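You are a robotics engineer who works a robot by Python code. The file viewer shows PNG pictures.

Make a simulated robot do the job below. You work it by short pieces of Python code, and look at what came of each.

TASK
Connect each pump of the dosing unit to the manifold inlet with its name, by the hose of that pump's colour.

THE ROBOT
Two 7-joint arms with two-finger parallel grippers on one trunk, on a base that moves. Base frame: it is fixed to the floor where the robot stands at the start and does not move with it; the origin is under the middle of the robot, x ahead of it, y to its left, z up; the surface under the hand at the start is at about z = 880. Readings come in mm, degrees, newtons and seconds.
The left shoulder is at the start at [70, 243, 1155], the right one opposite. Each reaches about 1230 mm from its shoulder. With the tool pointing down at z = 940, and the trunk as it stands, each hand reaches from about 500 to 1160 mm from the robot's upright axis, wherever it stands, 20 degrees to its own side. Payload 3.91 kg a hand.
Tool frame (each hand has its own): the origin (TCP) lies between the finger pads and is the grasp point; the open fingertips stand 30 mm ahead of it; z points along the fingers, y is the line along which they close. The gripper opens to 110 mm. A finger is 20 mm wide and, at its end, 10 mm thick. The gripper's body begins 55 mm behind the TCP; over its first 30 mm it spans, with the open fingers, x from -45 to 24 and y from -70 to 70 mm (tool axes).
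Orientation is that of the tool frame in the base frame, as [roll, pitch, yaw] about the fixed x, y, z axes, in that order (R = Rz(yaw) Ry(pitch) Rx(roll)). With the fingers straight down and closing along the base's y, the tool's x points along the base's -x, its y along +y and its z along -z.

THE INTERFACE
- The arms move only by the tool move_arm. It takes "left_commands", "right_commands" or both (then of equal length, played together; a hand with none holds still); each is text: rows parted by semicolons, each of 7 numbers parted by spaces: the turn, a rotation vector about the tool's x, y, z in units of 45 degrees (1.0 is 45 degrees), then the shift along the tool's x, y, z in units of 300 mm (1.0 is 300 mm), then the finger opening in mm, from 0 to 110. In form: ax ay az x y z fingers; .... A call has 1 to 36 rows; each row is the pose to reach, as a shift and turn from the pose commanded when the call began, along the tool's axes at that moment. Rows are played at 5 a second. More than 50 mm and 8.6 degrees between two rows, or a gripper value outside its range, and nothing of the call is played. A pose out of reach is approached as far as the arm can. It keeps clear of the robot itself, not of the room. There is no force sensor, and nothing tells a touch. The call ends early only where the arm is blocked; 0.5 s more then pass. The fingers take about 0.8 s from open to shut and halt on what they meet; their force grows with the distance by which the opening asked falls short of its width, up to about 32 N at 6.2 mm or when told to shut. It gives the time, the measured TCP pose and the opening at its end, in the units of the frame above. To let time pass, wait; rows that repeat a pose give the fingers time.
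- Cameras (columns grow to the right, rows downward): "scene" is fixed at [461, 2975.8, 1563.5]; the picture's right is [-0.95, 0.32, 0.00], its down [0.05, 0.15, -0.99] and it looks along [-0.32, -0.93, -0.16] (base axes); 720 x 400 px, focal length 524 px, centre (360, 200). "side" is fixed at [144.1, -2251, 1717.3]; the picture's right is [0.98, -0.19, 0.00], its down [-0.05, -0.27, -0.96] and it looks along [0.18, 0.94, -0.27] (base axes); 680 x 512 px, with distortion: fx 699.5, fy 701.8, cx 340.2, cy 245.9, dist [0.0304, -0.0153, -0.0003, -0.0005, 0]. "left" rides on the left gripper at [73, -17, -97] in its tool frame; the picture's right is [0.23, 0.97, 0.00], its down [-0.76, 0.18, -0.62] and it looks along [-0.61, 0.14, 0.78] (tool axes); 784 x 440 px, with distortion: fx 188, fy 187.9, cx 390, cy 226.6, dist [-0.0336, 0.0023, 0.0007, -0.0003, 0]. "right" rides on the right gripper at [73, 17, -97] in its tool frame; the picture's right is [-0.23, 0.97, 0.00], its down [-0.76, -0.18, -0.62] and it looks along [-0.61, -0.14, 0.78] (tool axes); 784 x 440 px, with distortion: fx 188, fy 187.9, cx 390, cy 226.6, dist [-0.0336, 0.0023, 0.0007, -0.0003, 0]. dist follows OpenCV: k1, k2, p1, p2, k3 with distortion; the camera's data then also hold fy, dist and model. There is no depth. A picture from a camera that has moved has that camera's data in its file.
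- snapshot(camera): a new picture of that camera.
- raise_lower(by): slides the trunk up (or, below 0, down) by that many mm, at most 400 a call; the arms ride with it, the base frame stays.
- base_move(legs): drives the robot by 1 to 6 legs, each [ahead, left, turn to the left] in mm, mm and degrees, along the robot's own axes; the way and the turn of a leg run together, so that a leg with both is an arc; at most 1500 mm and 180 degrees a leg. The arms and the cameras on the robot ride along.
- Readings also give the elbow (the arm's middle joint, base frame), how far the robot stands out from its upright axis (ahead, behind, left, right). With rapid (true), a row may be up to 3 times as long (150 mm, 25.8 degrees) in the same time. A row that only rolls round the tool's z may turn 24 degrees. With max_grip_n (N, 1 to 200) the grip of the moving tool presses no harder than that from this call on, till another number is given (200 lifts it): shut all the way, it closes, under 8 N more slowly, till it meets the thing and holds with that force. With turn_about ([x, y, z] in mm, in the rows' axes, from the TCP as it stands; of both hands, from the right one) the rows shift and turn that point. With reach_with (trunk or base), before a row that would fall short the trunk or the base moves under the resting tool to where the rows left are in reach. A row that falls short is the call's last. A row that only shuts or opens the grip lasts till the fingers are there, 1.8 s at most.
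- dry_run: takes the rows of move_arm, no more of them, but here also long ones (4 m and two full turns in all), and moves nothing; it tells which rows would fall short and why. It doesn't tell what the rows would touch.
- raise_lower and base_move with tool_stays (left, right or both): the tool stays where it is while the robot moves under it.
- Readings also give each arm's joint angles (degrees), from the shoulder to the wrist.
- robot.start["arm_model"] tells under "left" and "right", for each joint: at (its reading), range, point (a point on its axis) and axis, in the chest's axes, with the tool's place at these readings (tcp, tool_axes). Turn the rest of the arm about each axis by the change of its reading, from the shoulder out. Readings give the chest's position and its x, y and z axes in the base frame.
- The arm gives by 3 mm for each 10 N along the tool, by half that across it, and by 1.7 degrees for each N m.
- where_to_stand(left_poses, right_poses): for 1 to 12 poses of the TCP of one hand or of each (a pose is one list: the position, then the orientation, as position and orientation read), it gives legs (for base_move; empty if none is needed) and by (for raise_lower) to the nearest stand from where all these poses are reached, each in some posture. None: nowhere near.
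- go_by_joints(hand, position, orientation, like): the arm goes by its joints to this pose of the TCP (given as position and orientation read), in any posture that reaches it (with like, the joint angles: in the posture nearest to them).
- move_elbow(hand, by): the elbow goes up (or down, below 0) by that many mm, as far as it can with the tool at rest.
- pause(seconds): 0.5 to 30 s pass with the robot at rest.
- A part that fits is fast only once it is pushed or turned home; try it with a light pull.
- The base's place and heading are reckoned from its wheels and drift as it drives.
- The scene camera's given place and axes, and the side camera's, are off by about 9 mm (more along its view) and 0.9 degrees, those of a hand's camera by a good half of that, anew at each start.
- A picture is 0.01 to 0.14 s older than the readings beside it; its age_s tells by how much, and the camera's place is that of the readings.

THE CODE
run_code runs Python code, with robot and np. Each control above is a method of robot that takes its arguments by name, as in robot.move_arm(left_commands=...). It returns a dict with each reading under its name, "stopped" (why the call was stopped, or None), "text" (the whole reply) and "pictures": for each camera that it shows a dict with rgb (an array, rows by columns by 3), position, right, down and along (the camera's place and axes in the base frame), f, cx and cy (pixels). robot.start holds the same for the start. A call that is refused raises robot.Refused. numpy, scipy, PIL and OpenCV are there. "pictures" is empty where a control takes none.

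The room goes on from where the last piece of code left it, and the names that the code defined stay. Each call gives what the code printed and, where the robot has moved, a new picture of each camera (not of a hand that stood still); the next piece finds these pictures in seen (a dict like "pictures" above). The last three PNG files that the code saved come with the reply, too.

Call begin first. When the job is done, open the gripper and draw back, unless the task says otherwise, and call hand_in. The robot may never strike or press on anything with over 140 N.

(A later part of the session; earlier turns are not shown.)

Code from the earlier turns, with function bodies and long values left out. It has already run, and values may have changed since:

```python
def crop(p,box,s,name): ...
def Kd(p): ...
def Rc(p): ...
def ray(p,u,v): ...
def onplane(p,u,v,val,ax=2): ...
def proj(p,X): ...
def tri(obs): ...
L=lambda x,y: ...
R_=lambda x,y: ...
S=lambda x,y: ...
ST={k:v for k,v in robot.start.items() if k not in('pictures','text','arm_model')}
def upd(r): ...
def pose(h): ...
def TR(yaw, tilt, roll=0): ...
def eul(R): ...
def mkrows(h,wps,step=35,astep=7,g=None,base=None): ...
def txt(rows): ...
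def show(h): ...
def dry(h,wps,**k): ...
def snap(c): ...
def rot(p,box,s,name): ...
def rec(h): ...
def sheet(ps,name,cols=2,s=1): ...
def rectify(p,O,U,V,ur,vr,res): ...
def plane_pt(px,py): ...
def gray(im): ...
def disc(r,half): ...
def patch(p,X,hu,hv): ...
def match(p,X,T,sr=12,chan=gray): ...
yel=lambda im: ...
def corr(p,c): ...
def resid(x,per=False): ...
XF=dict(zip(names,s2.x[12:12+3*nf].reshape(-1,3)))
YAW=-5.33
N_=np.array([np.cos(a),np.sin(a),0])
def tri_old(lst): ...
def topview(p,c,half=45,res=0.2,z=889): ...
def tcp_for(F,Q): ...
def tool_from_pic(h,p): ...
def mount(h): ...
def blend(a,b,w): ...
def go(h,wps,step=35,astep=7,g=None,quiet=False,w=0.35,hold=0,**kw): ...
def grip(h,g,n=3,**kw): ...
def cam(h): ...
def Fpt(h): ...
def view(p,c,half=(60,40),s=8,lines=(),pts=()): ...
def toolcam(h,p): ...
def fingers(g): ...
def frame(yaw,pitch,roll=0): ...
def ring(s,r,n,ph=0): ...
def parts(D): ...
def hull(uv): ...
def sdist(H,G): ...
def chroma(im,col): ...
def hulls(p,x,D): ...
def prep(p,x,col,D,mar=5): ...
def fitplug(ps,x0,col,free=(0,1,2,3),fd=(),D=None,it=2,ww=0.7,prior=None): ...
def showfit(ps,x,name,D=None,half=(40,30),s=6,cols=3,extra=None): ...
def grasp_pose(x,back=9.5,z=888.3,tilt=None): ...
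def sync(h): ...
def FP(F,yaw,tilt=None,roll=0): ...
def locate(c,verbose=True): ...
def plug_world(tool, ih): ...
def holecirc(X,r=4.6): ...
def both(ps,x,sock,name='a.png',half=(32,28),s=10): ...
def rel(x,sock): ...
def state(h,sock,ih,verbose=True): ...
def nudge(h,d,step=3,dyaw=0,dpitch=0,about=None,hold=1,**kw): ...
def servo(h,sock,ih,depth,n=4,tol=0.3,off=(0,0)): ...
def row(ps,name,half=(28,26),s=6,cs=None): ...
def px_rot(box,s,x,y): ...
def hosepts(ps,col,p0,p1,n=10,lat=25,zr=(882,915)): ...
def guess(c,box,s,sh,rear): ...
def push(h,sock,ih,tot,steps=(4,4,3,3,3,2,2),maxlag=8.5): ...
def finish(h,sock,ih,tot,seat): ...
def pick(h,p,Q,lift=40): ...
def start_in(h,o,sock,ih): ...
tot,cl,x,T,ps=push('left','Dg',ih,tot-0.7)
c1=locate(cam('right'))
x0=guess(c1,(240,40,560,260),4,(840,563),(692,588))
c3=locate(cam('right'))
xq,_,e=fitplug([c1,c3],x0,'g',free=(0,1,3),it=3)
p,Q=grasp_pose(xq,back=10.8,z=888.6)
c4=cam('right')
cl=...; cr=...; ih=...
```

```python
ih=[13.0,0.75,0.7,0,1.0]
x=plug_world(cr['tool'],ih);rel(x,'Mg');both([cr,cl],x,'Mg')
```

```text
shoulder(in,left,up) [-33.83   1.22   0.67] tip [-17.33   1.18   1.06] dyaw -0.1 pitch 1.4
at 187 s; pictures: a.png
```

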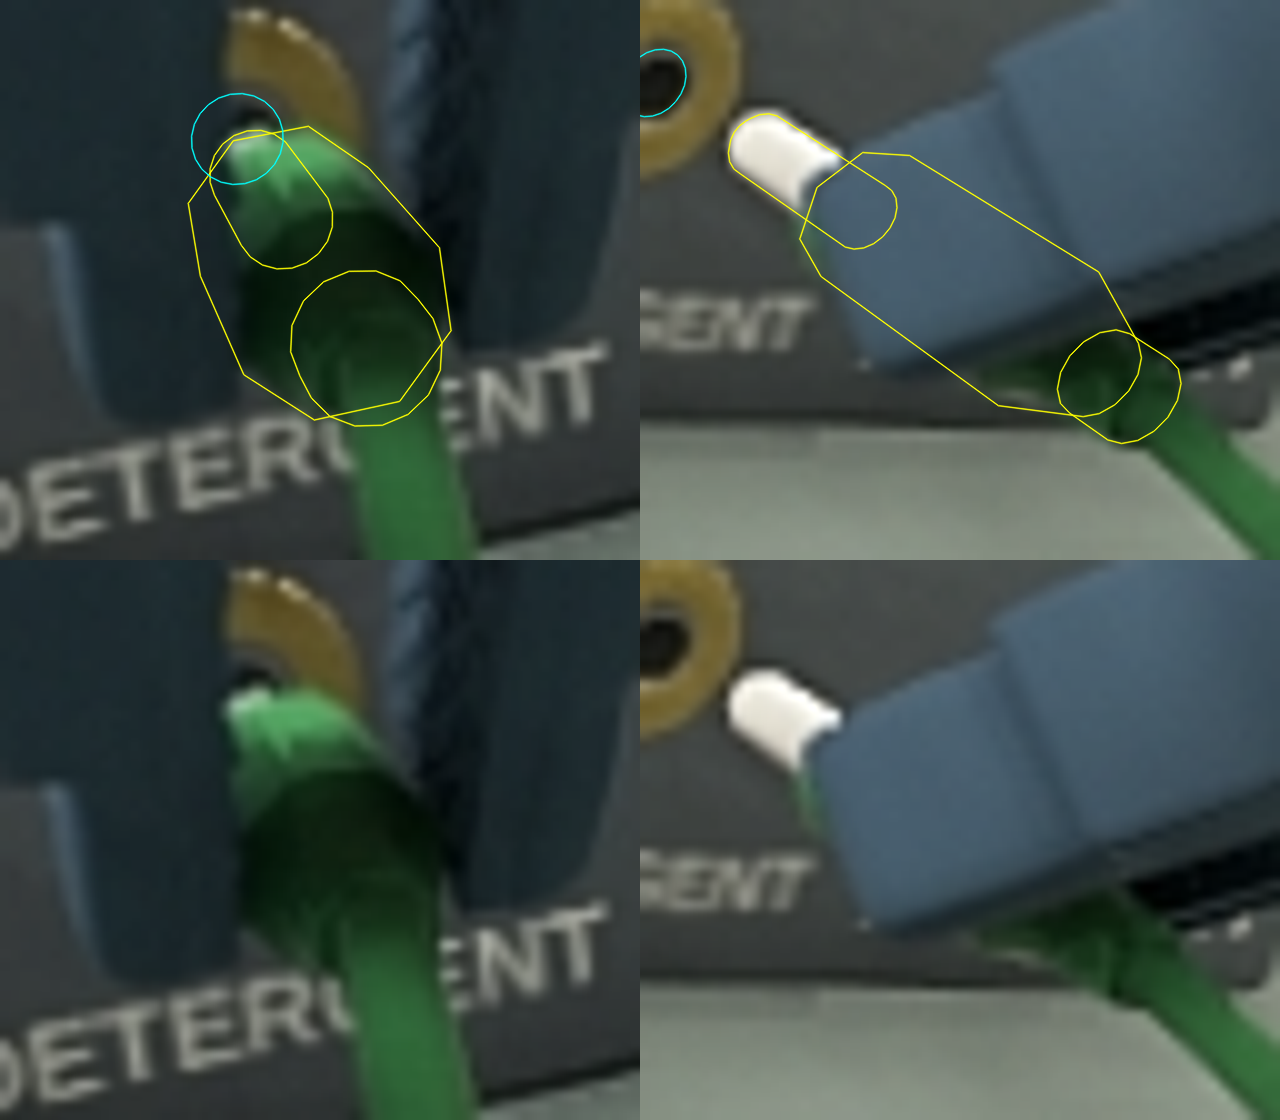

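```python
ih=[13.1,0.75,0.85,0,1.2]
tot=start_in('right','left','Mg',ih)
```

```text
tip(in,left,up) [-17.23   1.18   1.26] dyaw -0.15 pitch 1.56 gap 14.6
tip(in,left,up) [-3.73  1.96  0.38] dyaw 0.16 pitch -0.13 gap 14.6
tip(in,left,up) [-2.69 -0.63  0.31] dyaw 0.16 pitch -0.16 gap 14.6
tip(in,left,up) [-3.55  0.09 -0.26] dyaw 0.15 pitch -0.13 gap 14.6
left n 9 shift [ 0.05 -0.29  0.5 ] [-0.04  0.08 -0.07] med px 0.024
cmd 3.946266592743979
tip(in,left,up) [3.52 0.18 0.09] dyaw 0.30 pitch -0.38 gap 14.6
left n 8 shift [-0.34  0.65 -0.46] [-0.01  0.08 -0.01] med px 0.029
at 191 s; pictures: scene, right, side, b.png, a.png
```

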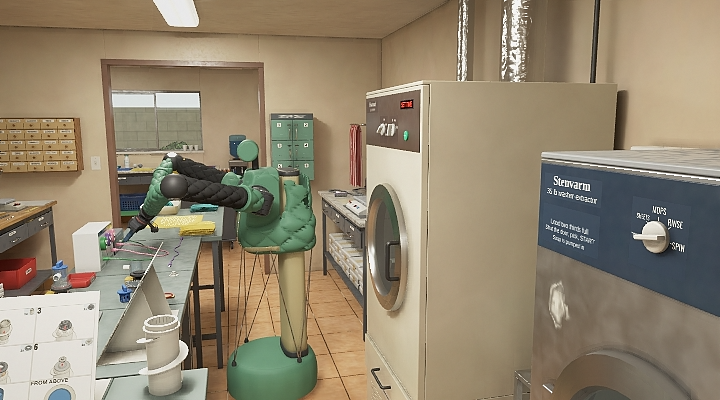

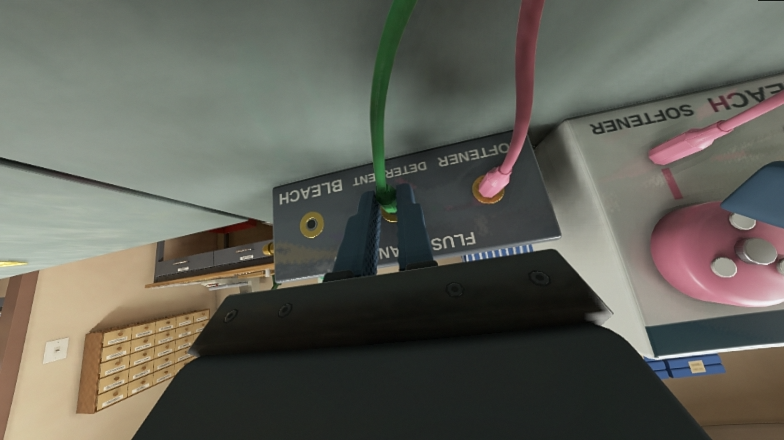

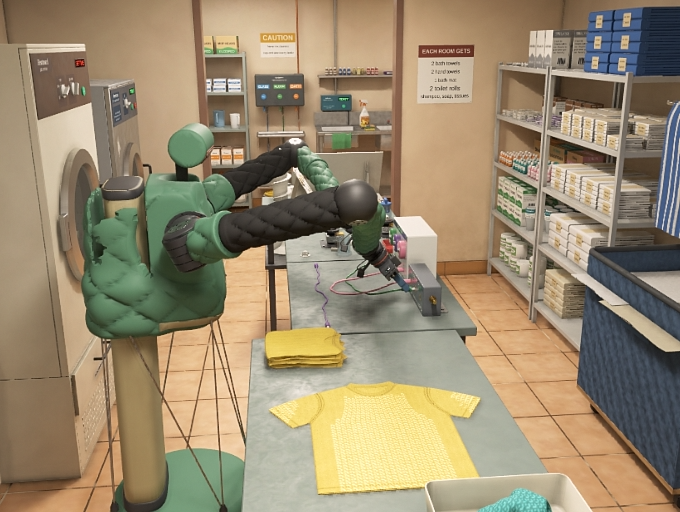

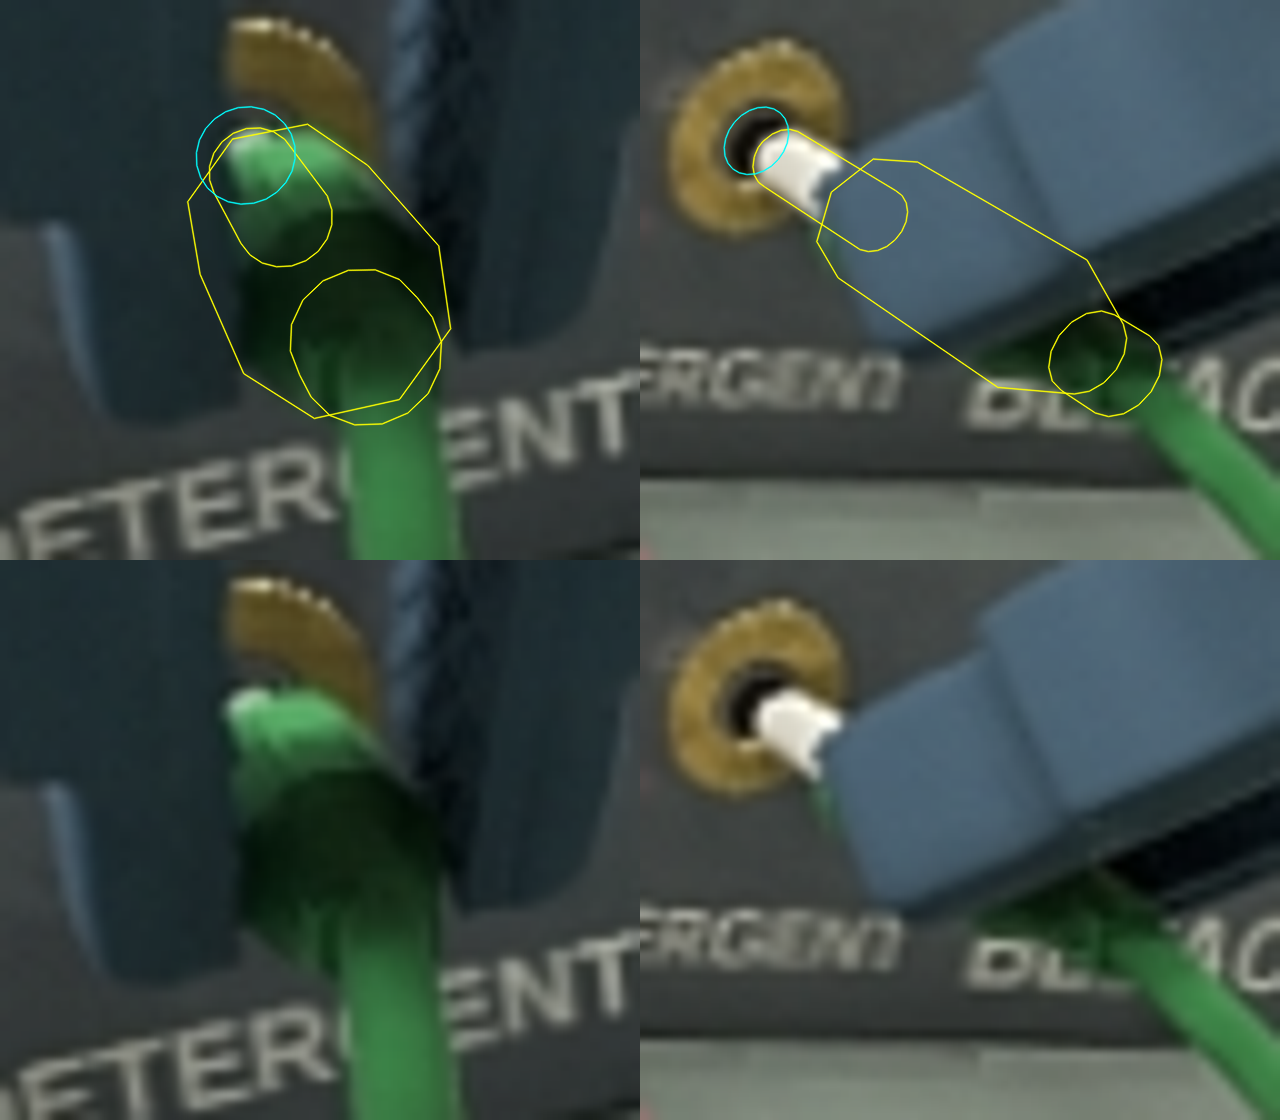

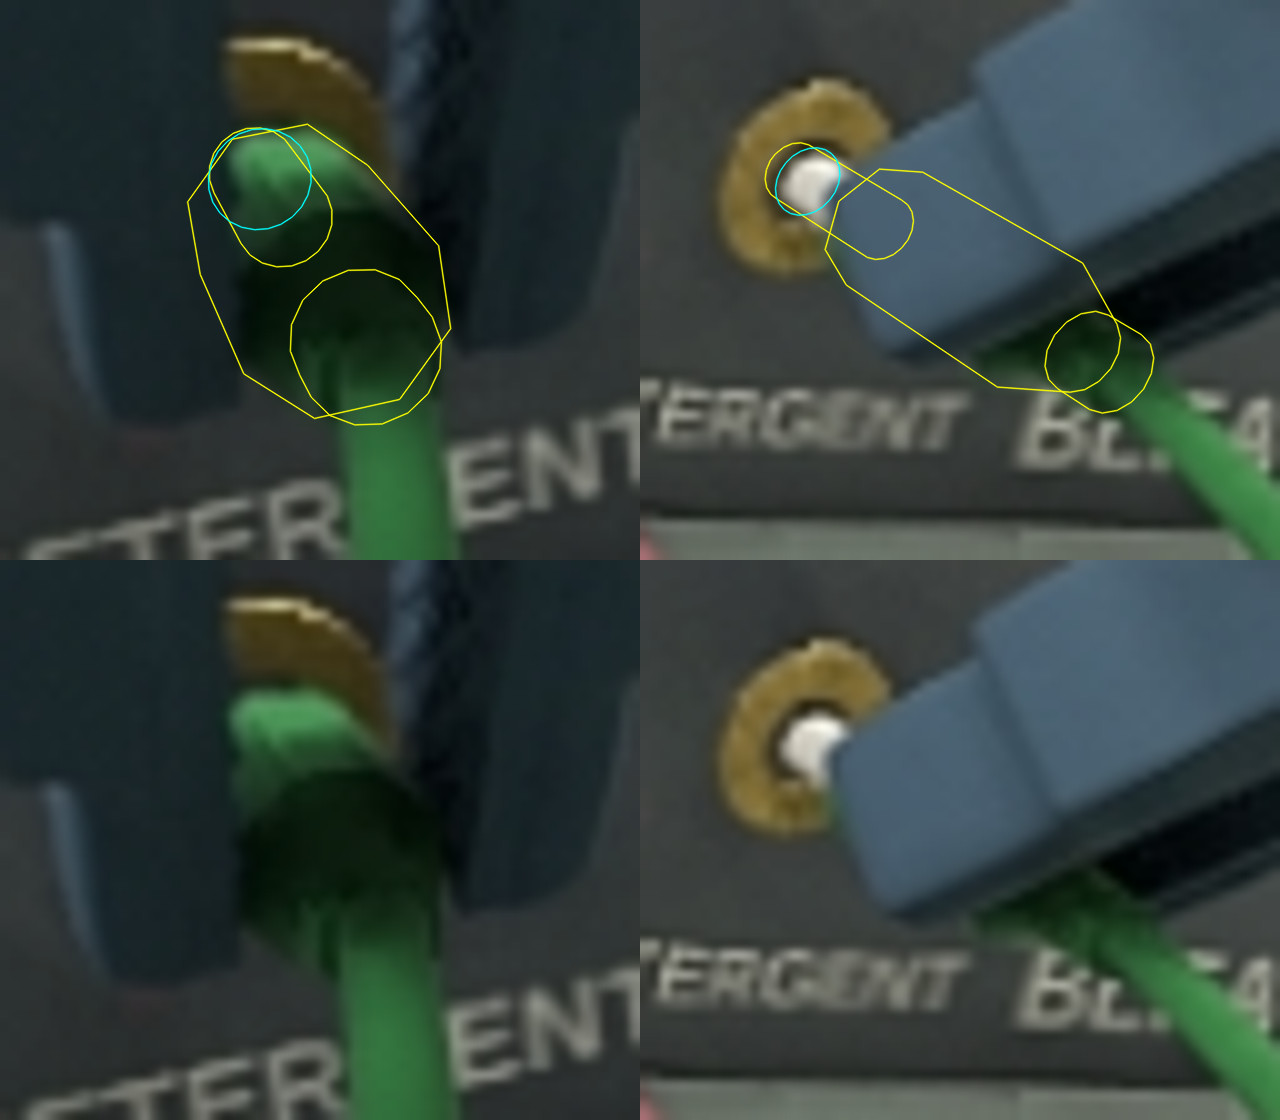

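```python
tot,cr,x,T,ps=push('right','Mg',ih,tot)
cl=locate(cam('left'));both([cr,cl],x,'Mg');row(ps,'b.png',s=4)
```

```text
cmd depth 7.9 tip(in,left,up) [7.34 0.18 0.09] dyaw 0.42 pitch -0.28 gap 14.6
cmd depth 11.9 tip(in,left,up) [9.39 0.19 0.06] dyaw 0.41 pitch -0.46 gap 14.6
cmd depth 14.9 tip(in,left,up) [10.76  0.24  0.05] dyaw 0.26 pitch -0.70 gap 14.6
cmd depth 17.9 tip(in,left,up) [14.79  0.25  0.01] dyaw 0.19 pitch -0.63 gap 14.6
cmd depth 20.9 tip(in,left,up) [15.43  0.31 -0.1 ] dyaw 0.23 pitch -0.75 gap 14.6
cmd depth 22.9 tip(in,left,up) [16.19  0.34 -0.43] dyaw 0.20 pitch -1.11 gap 14.7
cmd depth 24.9 tip(in,left,up) [16.9   0.36 -0.49] dyaw 0.27 pitch -1.12 gap 14.7
left n 8 shift [-0.27  0.71 -0.45] [-0.01  0.09 -0.01] med px 0.031
at 198 s; pictures: scene, right, side, a.png, b.png
```

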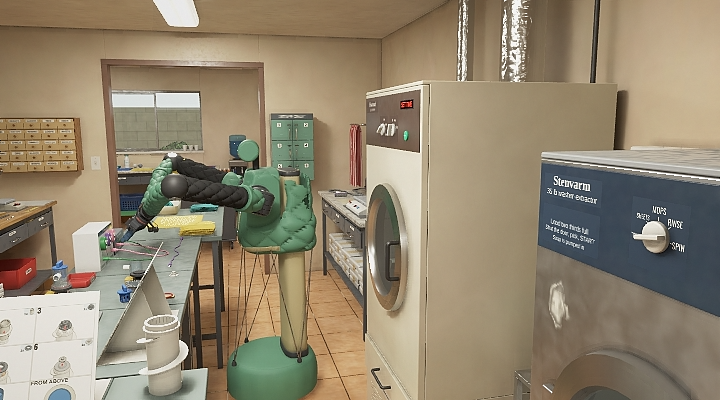

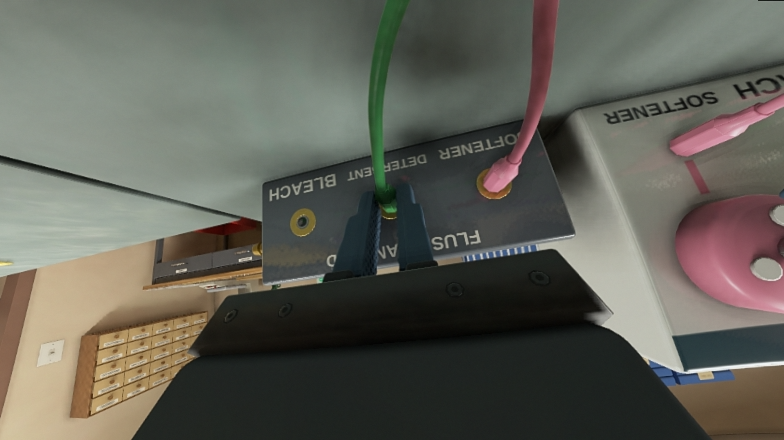

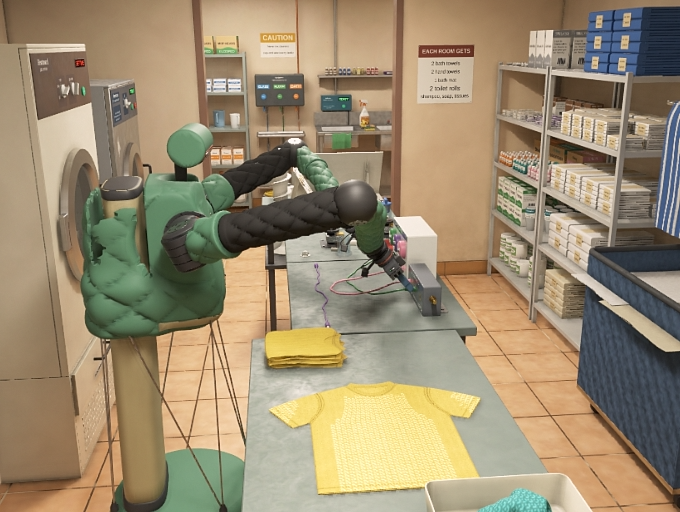

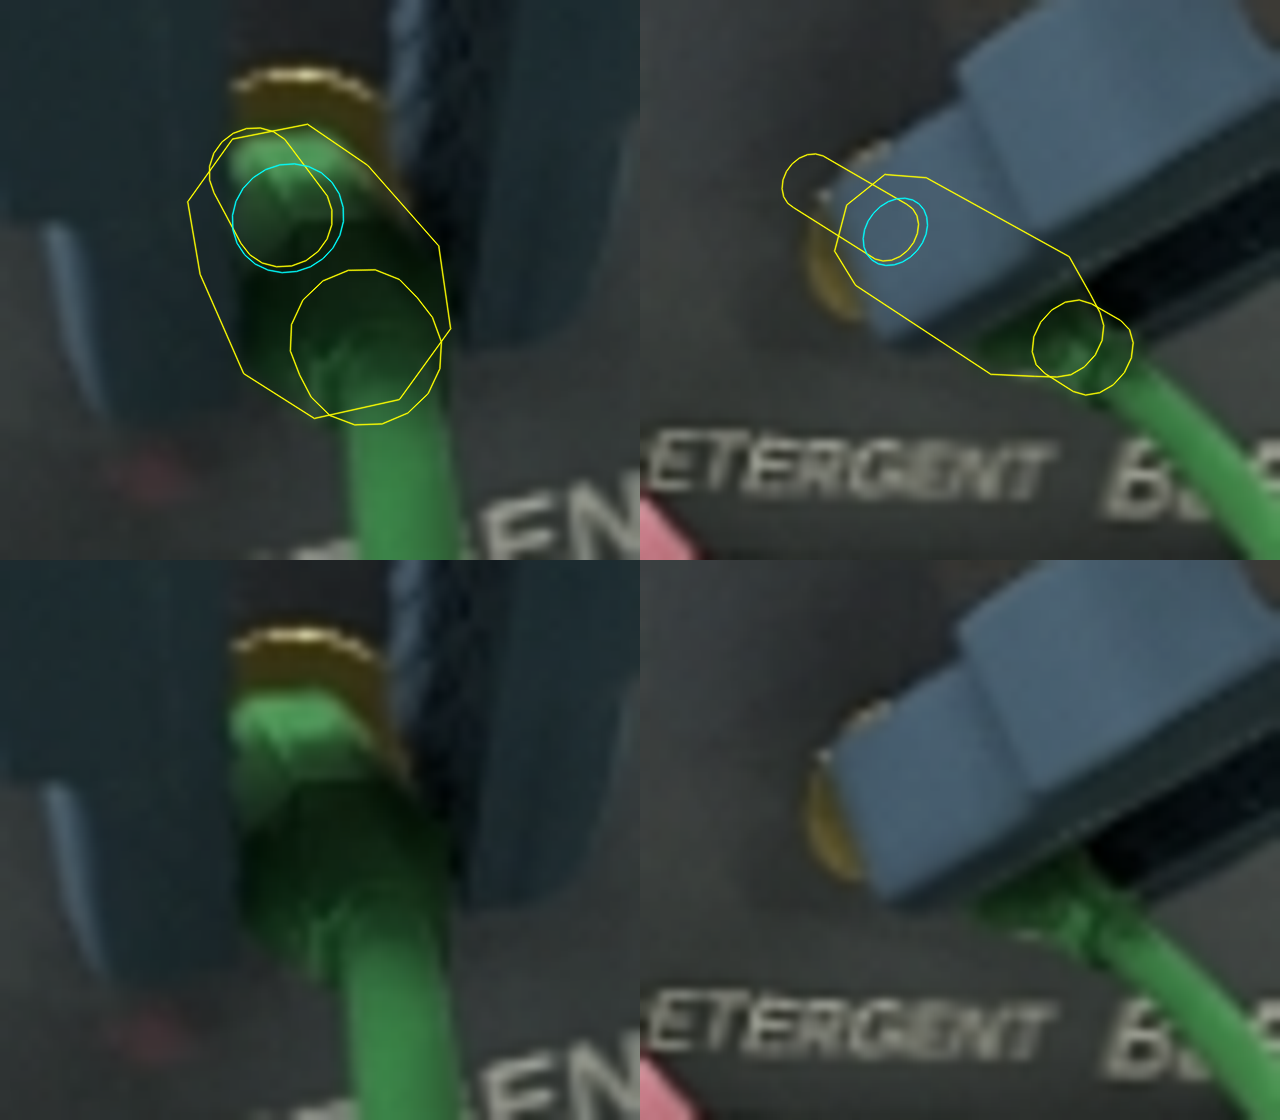

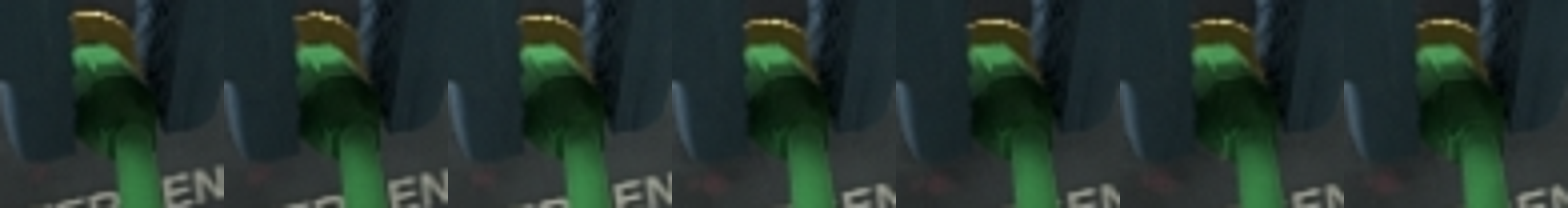

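```python
finish('right','Mg',ih,tot,T[0])
```

```text
cmd depth 16.9 tip(in,left,up) [17.07  0.32 -0.4 ] dyaw 0.31 pitch -0.37 gap 14.6
cmd depth 14.9 tip(in,left,up) [17.    0.31 -0.35] dyaw 0.24 pitch -0.14 gap 14.6
cmd depth 20.4 tip(in,left,up) [17.02  0.32 -0.41] dyaw 0.25 pitch -0.65 gap 14.6
cmd depth 17.4 tip(in,left,up) [17.02  0.31 -0.36] dyaw 0.25 pitch -0.33 gap 14.6
right gap 33.5 None
right at [ 730.4 -111.4  992.1] err [-1.81 -0.15 -1.09] [0.07 0.12 0.06] gap 33.5 J [118.3, 36.3, -124.6, 125.2, -125.0, 67.1, -75.7] elb [480.4, -536.6, 1359.2]
right n 8 shift [-0.57  0.19 -0.07] [ 0.02 -0.04 -0.  ] med px 0.015
left n 10 shift [-0.28  0.69 -0.39] [-0.01  0.08 -0.01] med px 0.032
at 204 s; pictures: scene, right, side, a.png
```

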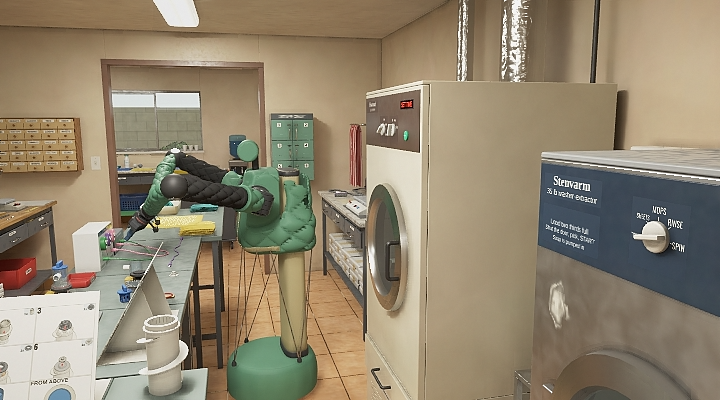

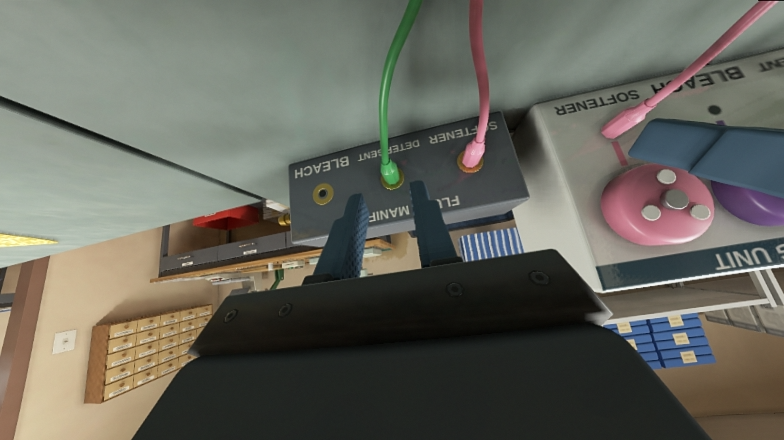

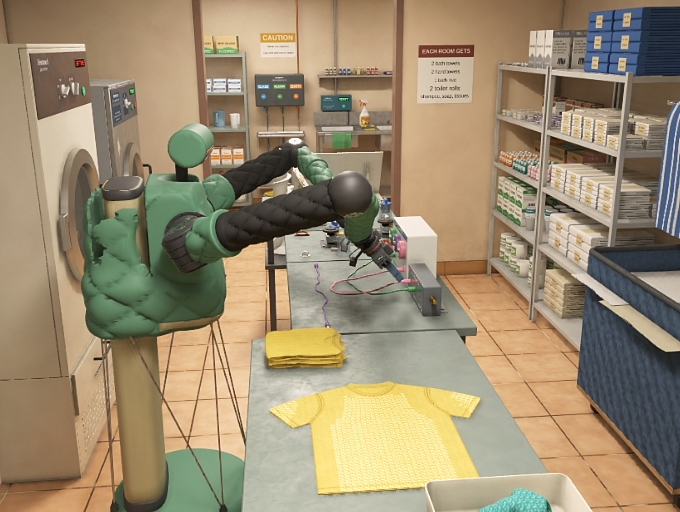

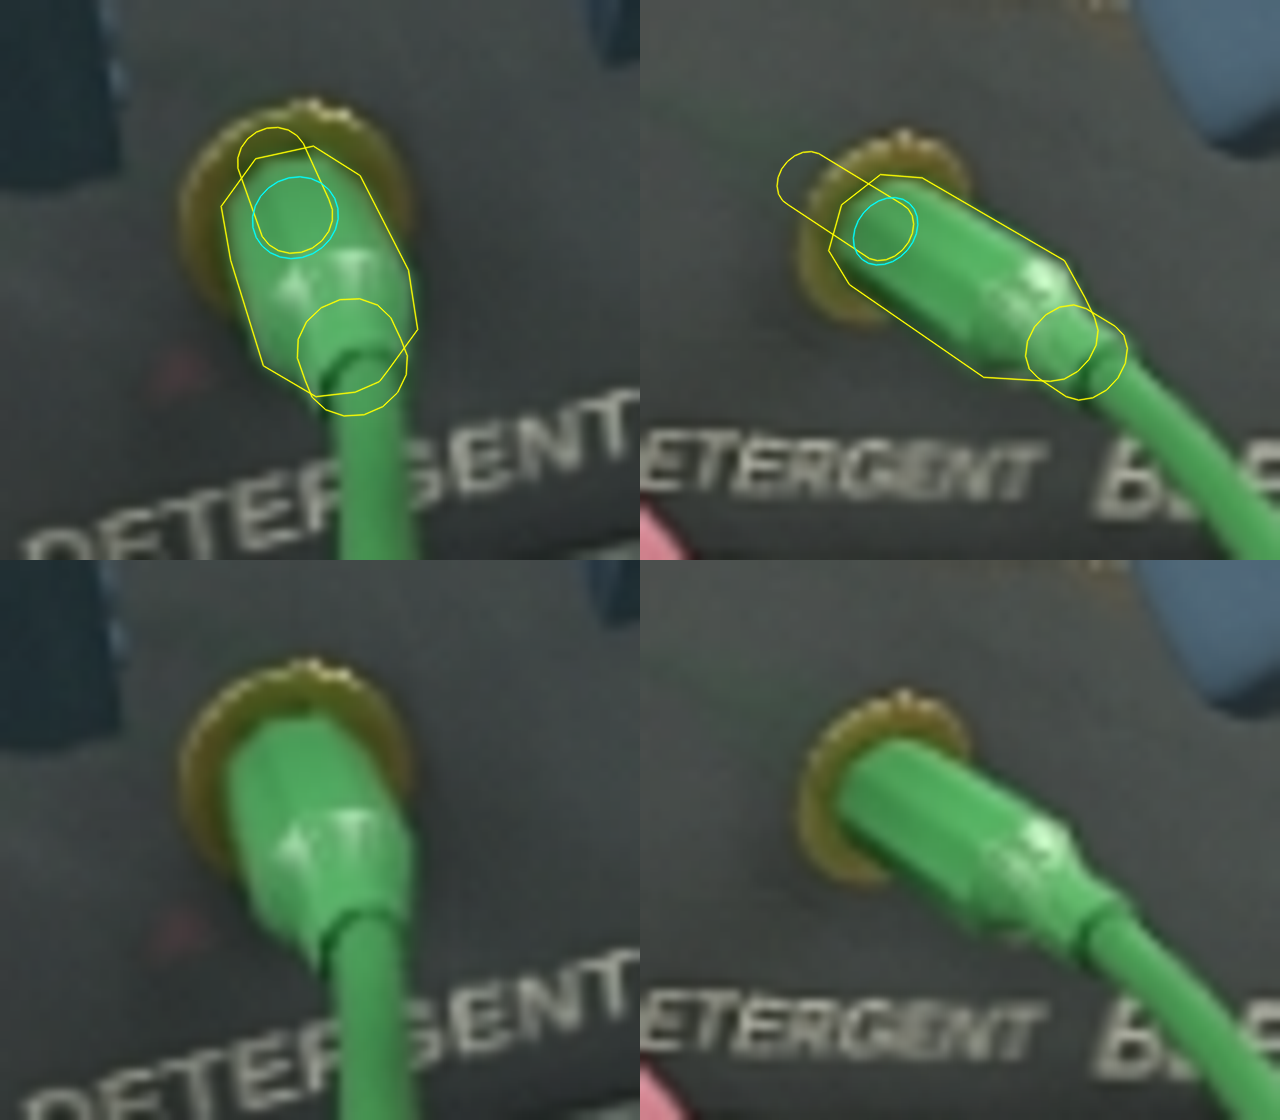

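```python
sync('left');sync('right')
go('left',[FP([720,100,1030],-15,30),FP([570,345,975],20,10)],g=36)
l1=cam('left')
go('right',[FP([690,-150,1020],-10,30),FP([530,-240,975],-25,10)],g=36)
r1=cam('right')
rot(l1,(240,40,560,260),4,'a.png');rot(r1,(240,40,560,260),4,'b.png')
```

```text
left at [ 565.3  347.7 1001.9] err [ 0.2   4.48 -2.64] [-0.21 -0.29 -0.25] gap 35.9 J [122.7, 72.1, -121.7, 135.4, -94.0, 80.9, -98.6] elb [243.9, 744.6, 1251.1]
right at [ 525.1 -237.7 1004.9] err [-0.18  0.1   0.36] [-0.03 -0.54  0.14] gap 35.7 J [124.3, 58.1, -123.0, 141.1, -92.0, 76.9, -75.8] elb [340.3, -686.6, 1316.6]
at 210 s; pictures: scene, right, left, side, a.png, b.png
```

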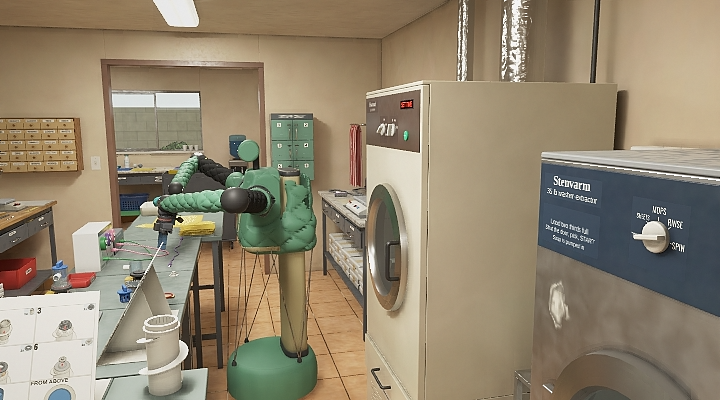

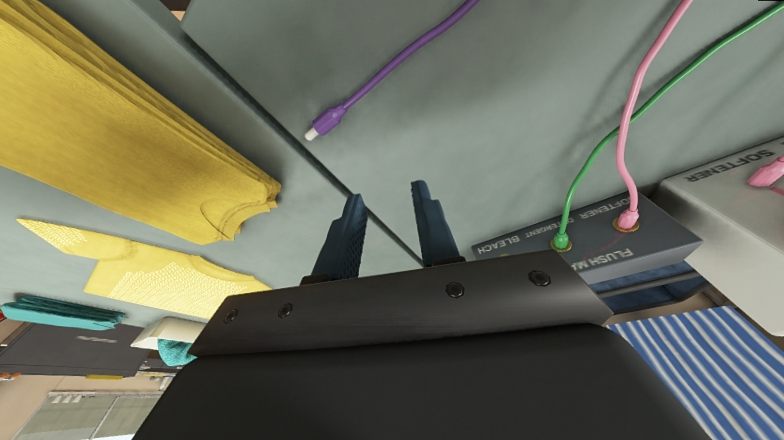

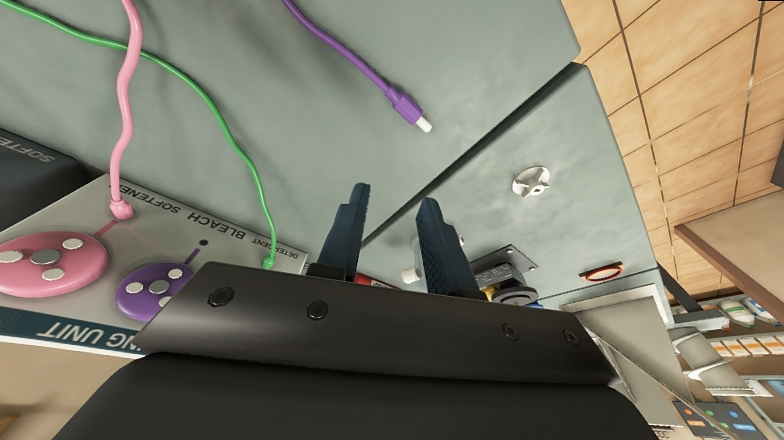

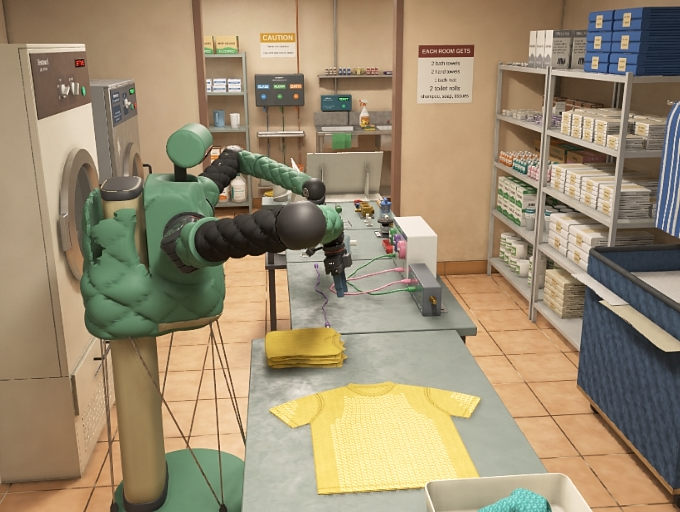

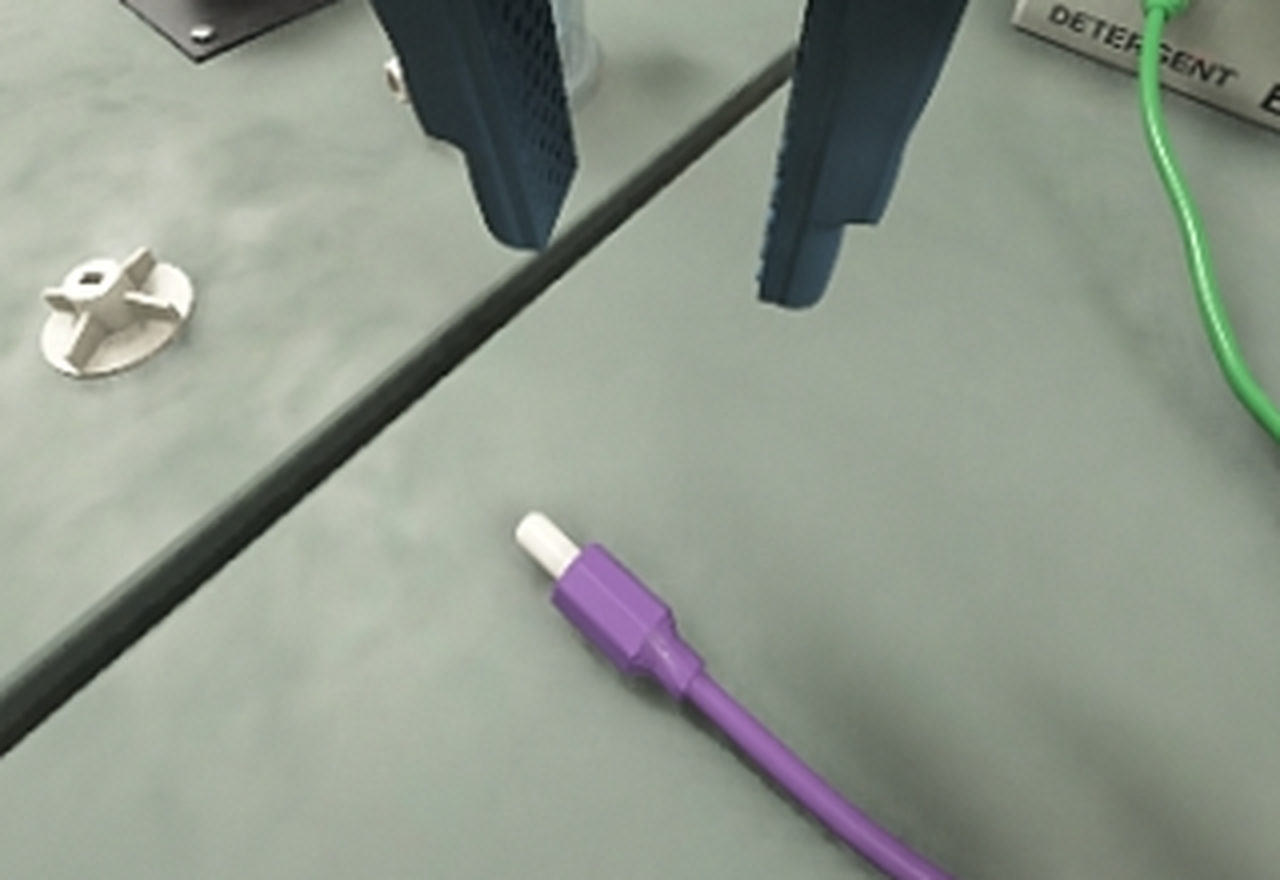

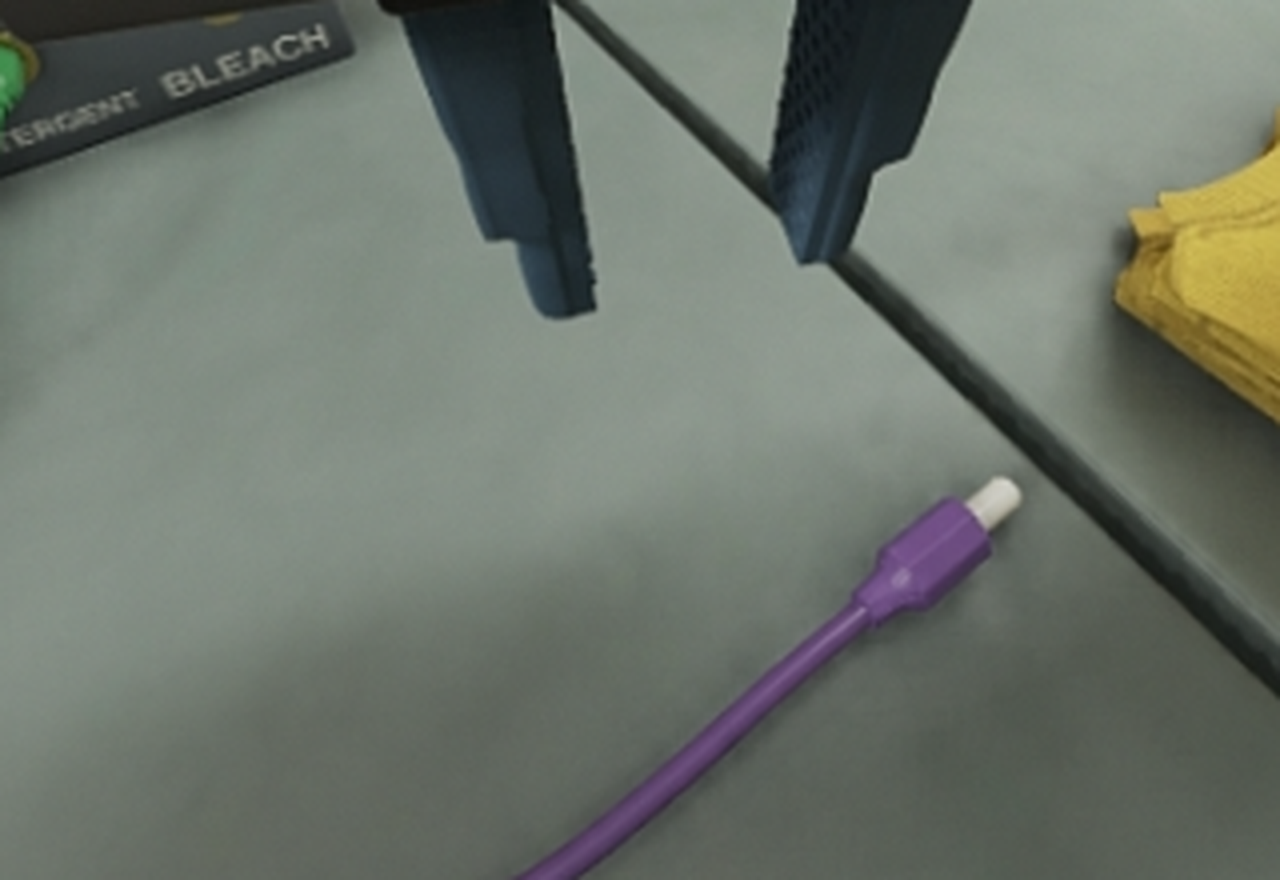

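```python
box=(240,40,560,260)
xl=guess(l1,box,4,(573,568),(693,682));xr=guess(r1,box,4,(972,523),(865,612));print(xl,xr)
sync('left');sync('right')
go('left',[FP([540,340,965],60,22)]);l2=cam('left')
go('right',[FP([505,-255,965],-75,22)]);r2=cam('right')
xl[2]=888;xr[2]=888
xl,_,e=fitplug([l1,l2],xl,'v',free=(0,1,3),it=3);print(xl,e)
xr,_,e=fitplug([r1,r2],xr,'v',free=(0,1,3),it=3);print(xr,e)
showfit([l1,l2],xl,'a.png',half=(36,32),s=9);showfit([r1,r2],xr,'b.png',half=(36,32),s=9)
pl,Ql=grasp_pose(xl,back=10.5,z=888.6);pr,Qr=grasp_pose(xr,back=10.5,z=888.6)
dry('left',[(pl+[0,0,70],Ql),(pl,Ql)]);dry('right',[(pr+[0,0,70],Qr),(pr,Qr)])
```

```text
[537.68 348.67 888.5   84.11   0.     0.  ] [ 475.13 -280.85  888.5   -95.75    0.      0.  ]
left at [534.7 332.3 990.7] err [ 0.32  2.03 -2.12] [0.23 0.4  0.09] gap 35.9 J [121.3, 64.9, -123.4, 140.6, -101.7, 92.4, -47.0] elb [300.0, 719.1, 1280.1]
right at [ 503.4 -244.4  991.1] err [ 1.31 -0.26 -1.72] [-0.19  0.33 -0.15] gap 35.7 J [123.9, 49.7, -125.3, 141.7, -90.4, 89.4, -19.4] elb [390.9, -636.6, 1350.3]
[537.76 347.62 888.    84.03   0.     0.  ] 0.10399120731080468
[ 475.28 -279.54  888.    -95.16    0.      0.  ] 0.10976535514824988
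every row is in reach
every row is in reach
at 213 s; pictures: scene, right, left, side, a.png, b.png
```

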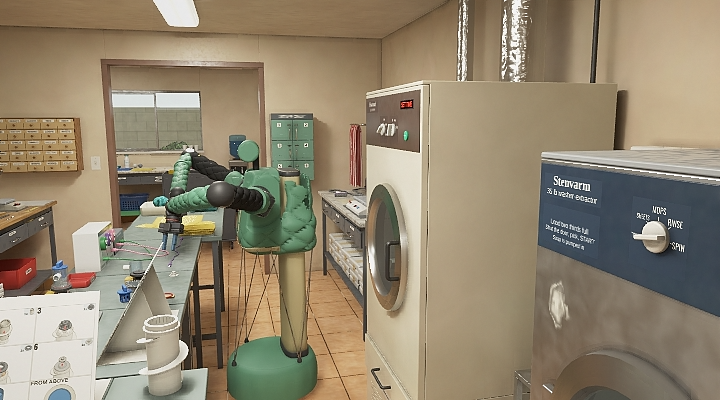

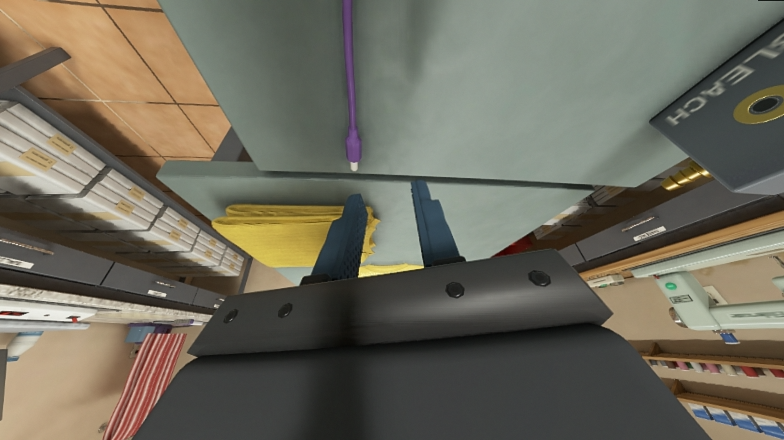

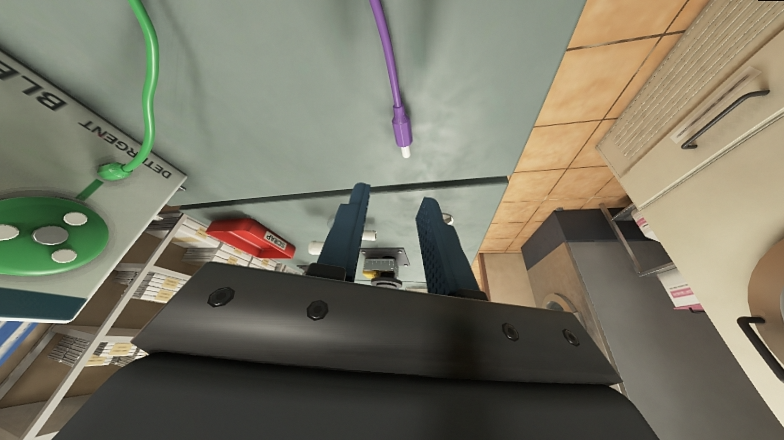

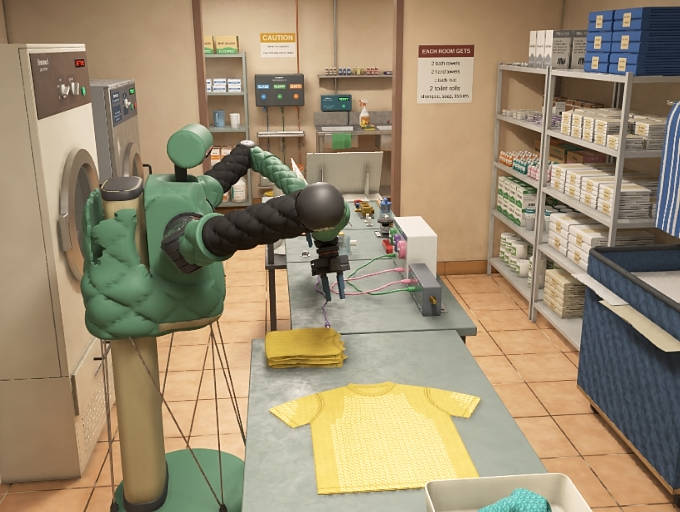

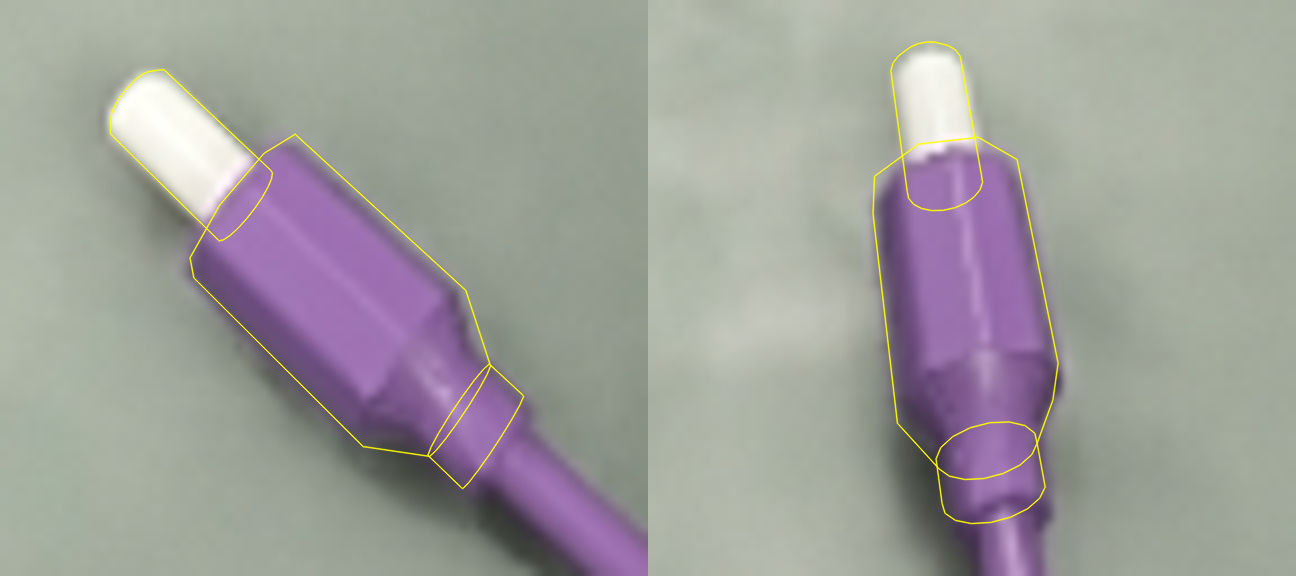

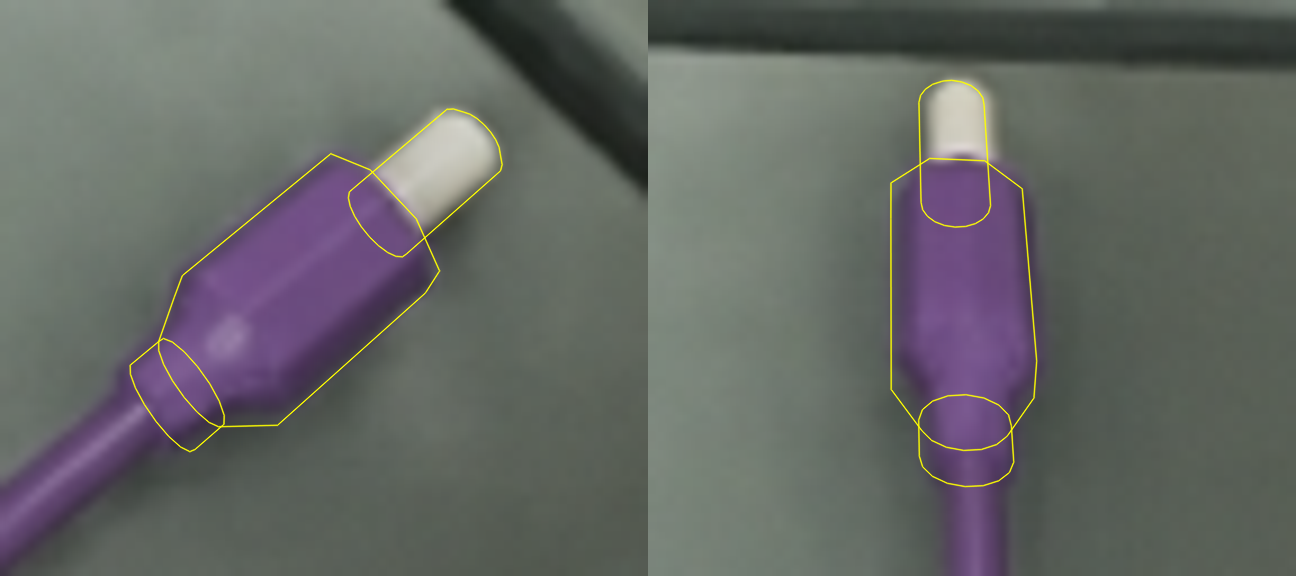

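```python
sync('left');go('left',[(pl+[0,0,70],Ql),(pl+[0,0,20],Ql,12)],g=32,astep=4)
sync('right');go('right',[(pr+[0,0,70],Qr),(pr+[0,0,20],Qr,12)],g=32,astep=4)
l3=cam('left');r3=cam('right')
showfit([l3],xl,'a.png',half=(70,50),s=6);showfit([r3],xr,'b.png',half=(70,50),s=6)
```

```text
left at [533.  316.5 932.2] err [-1.58 -0.71  1.31] [ 0.17 -0.32  0.  ] gap 32.0 J [113.6, 49.4, -128.6, 137.1, -103.5, 106.5, -11.5] elb [420.7, 632.6, 1287.8]
right at [ 479.1 -247.8  930.4] err [ 1.07  1.29 -0.49] [ 0.09 -0.08 -0.07] gap 31.5 J [117.4, 36.7, -132.4, 138.8, -87.2, 98.8, 9.1] elb [478.5, -542.1, 1345.4]
at 219 s; pictures: scene, right, left, side, a.png, b.png
```

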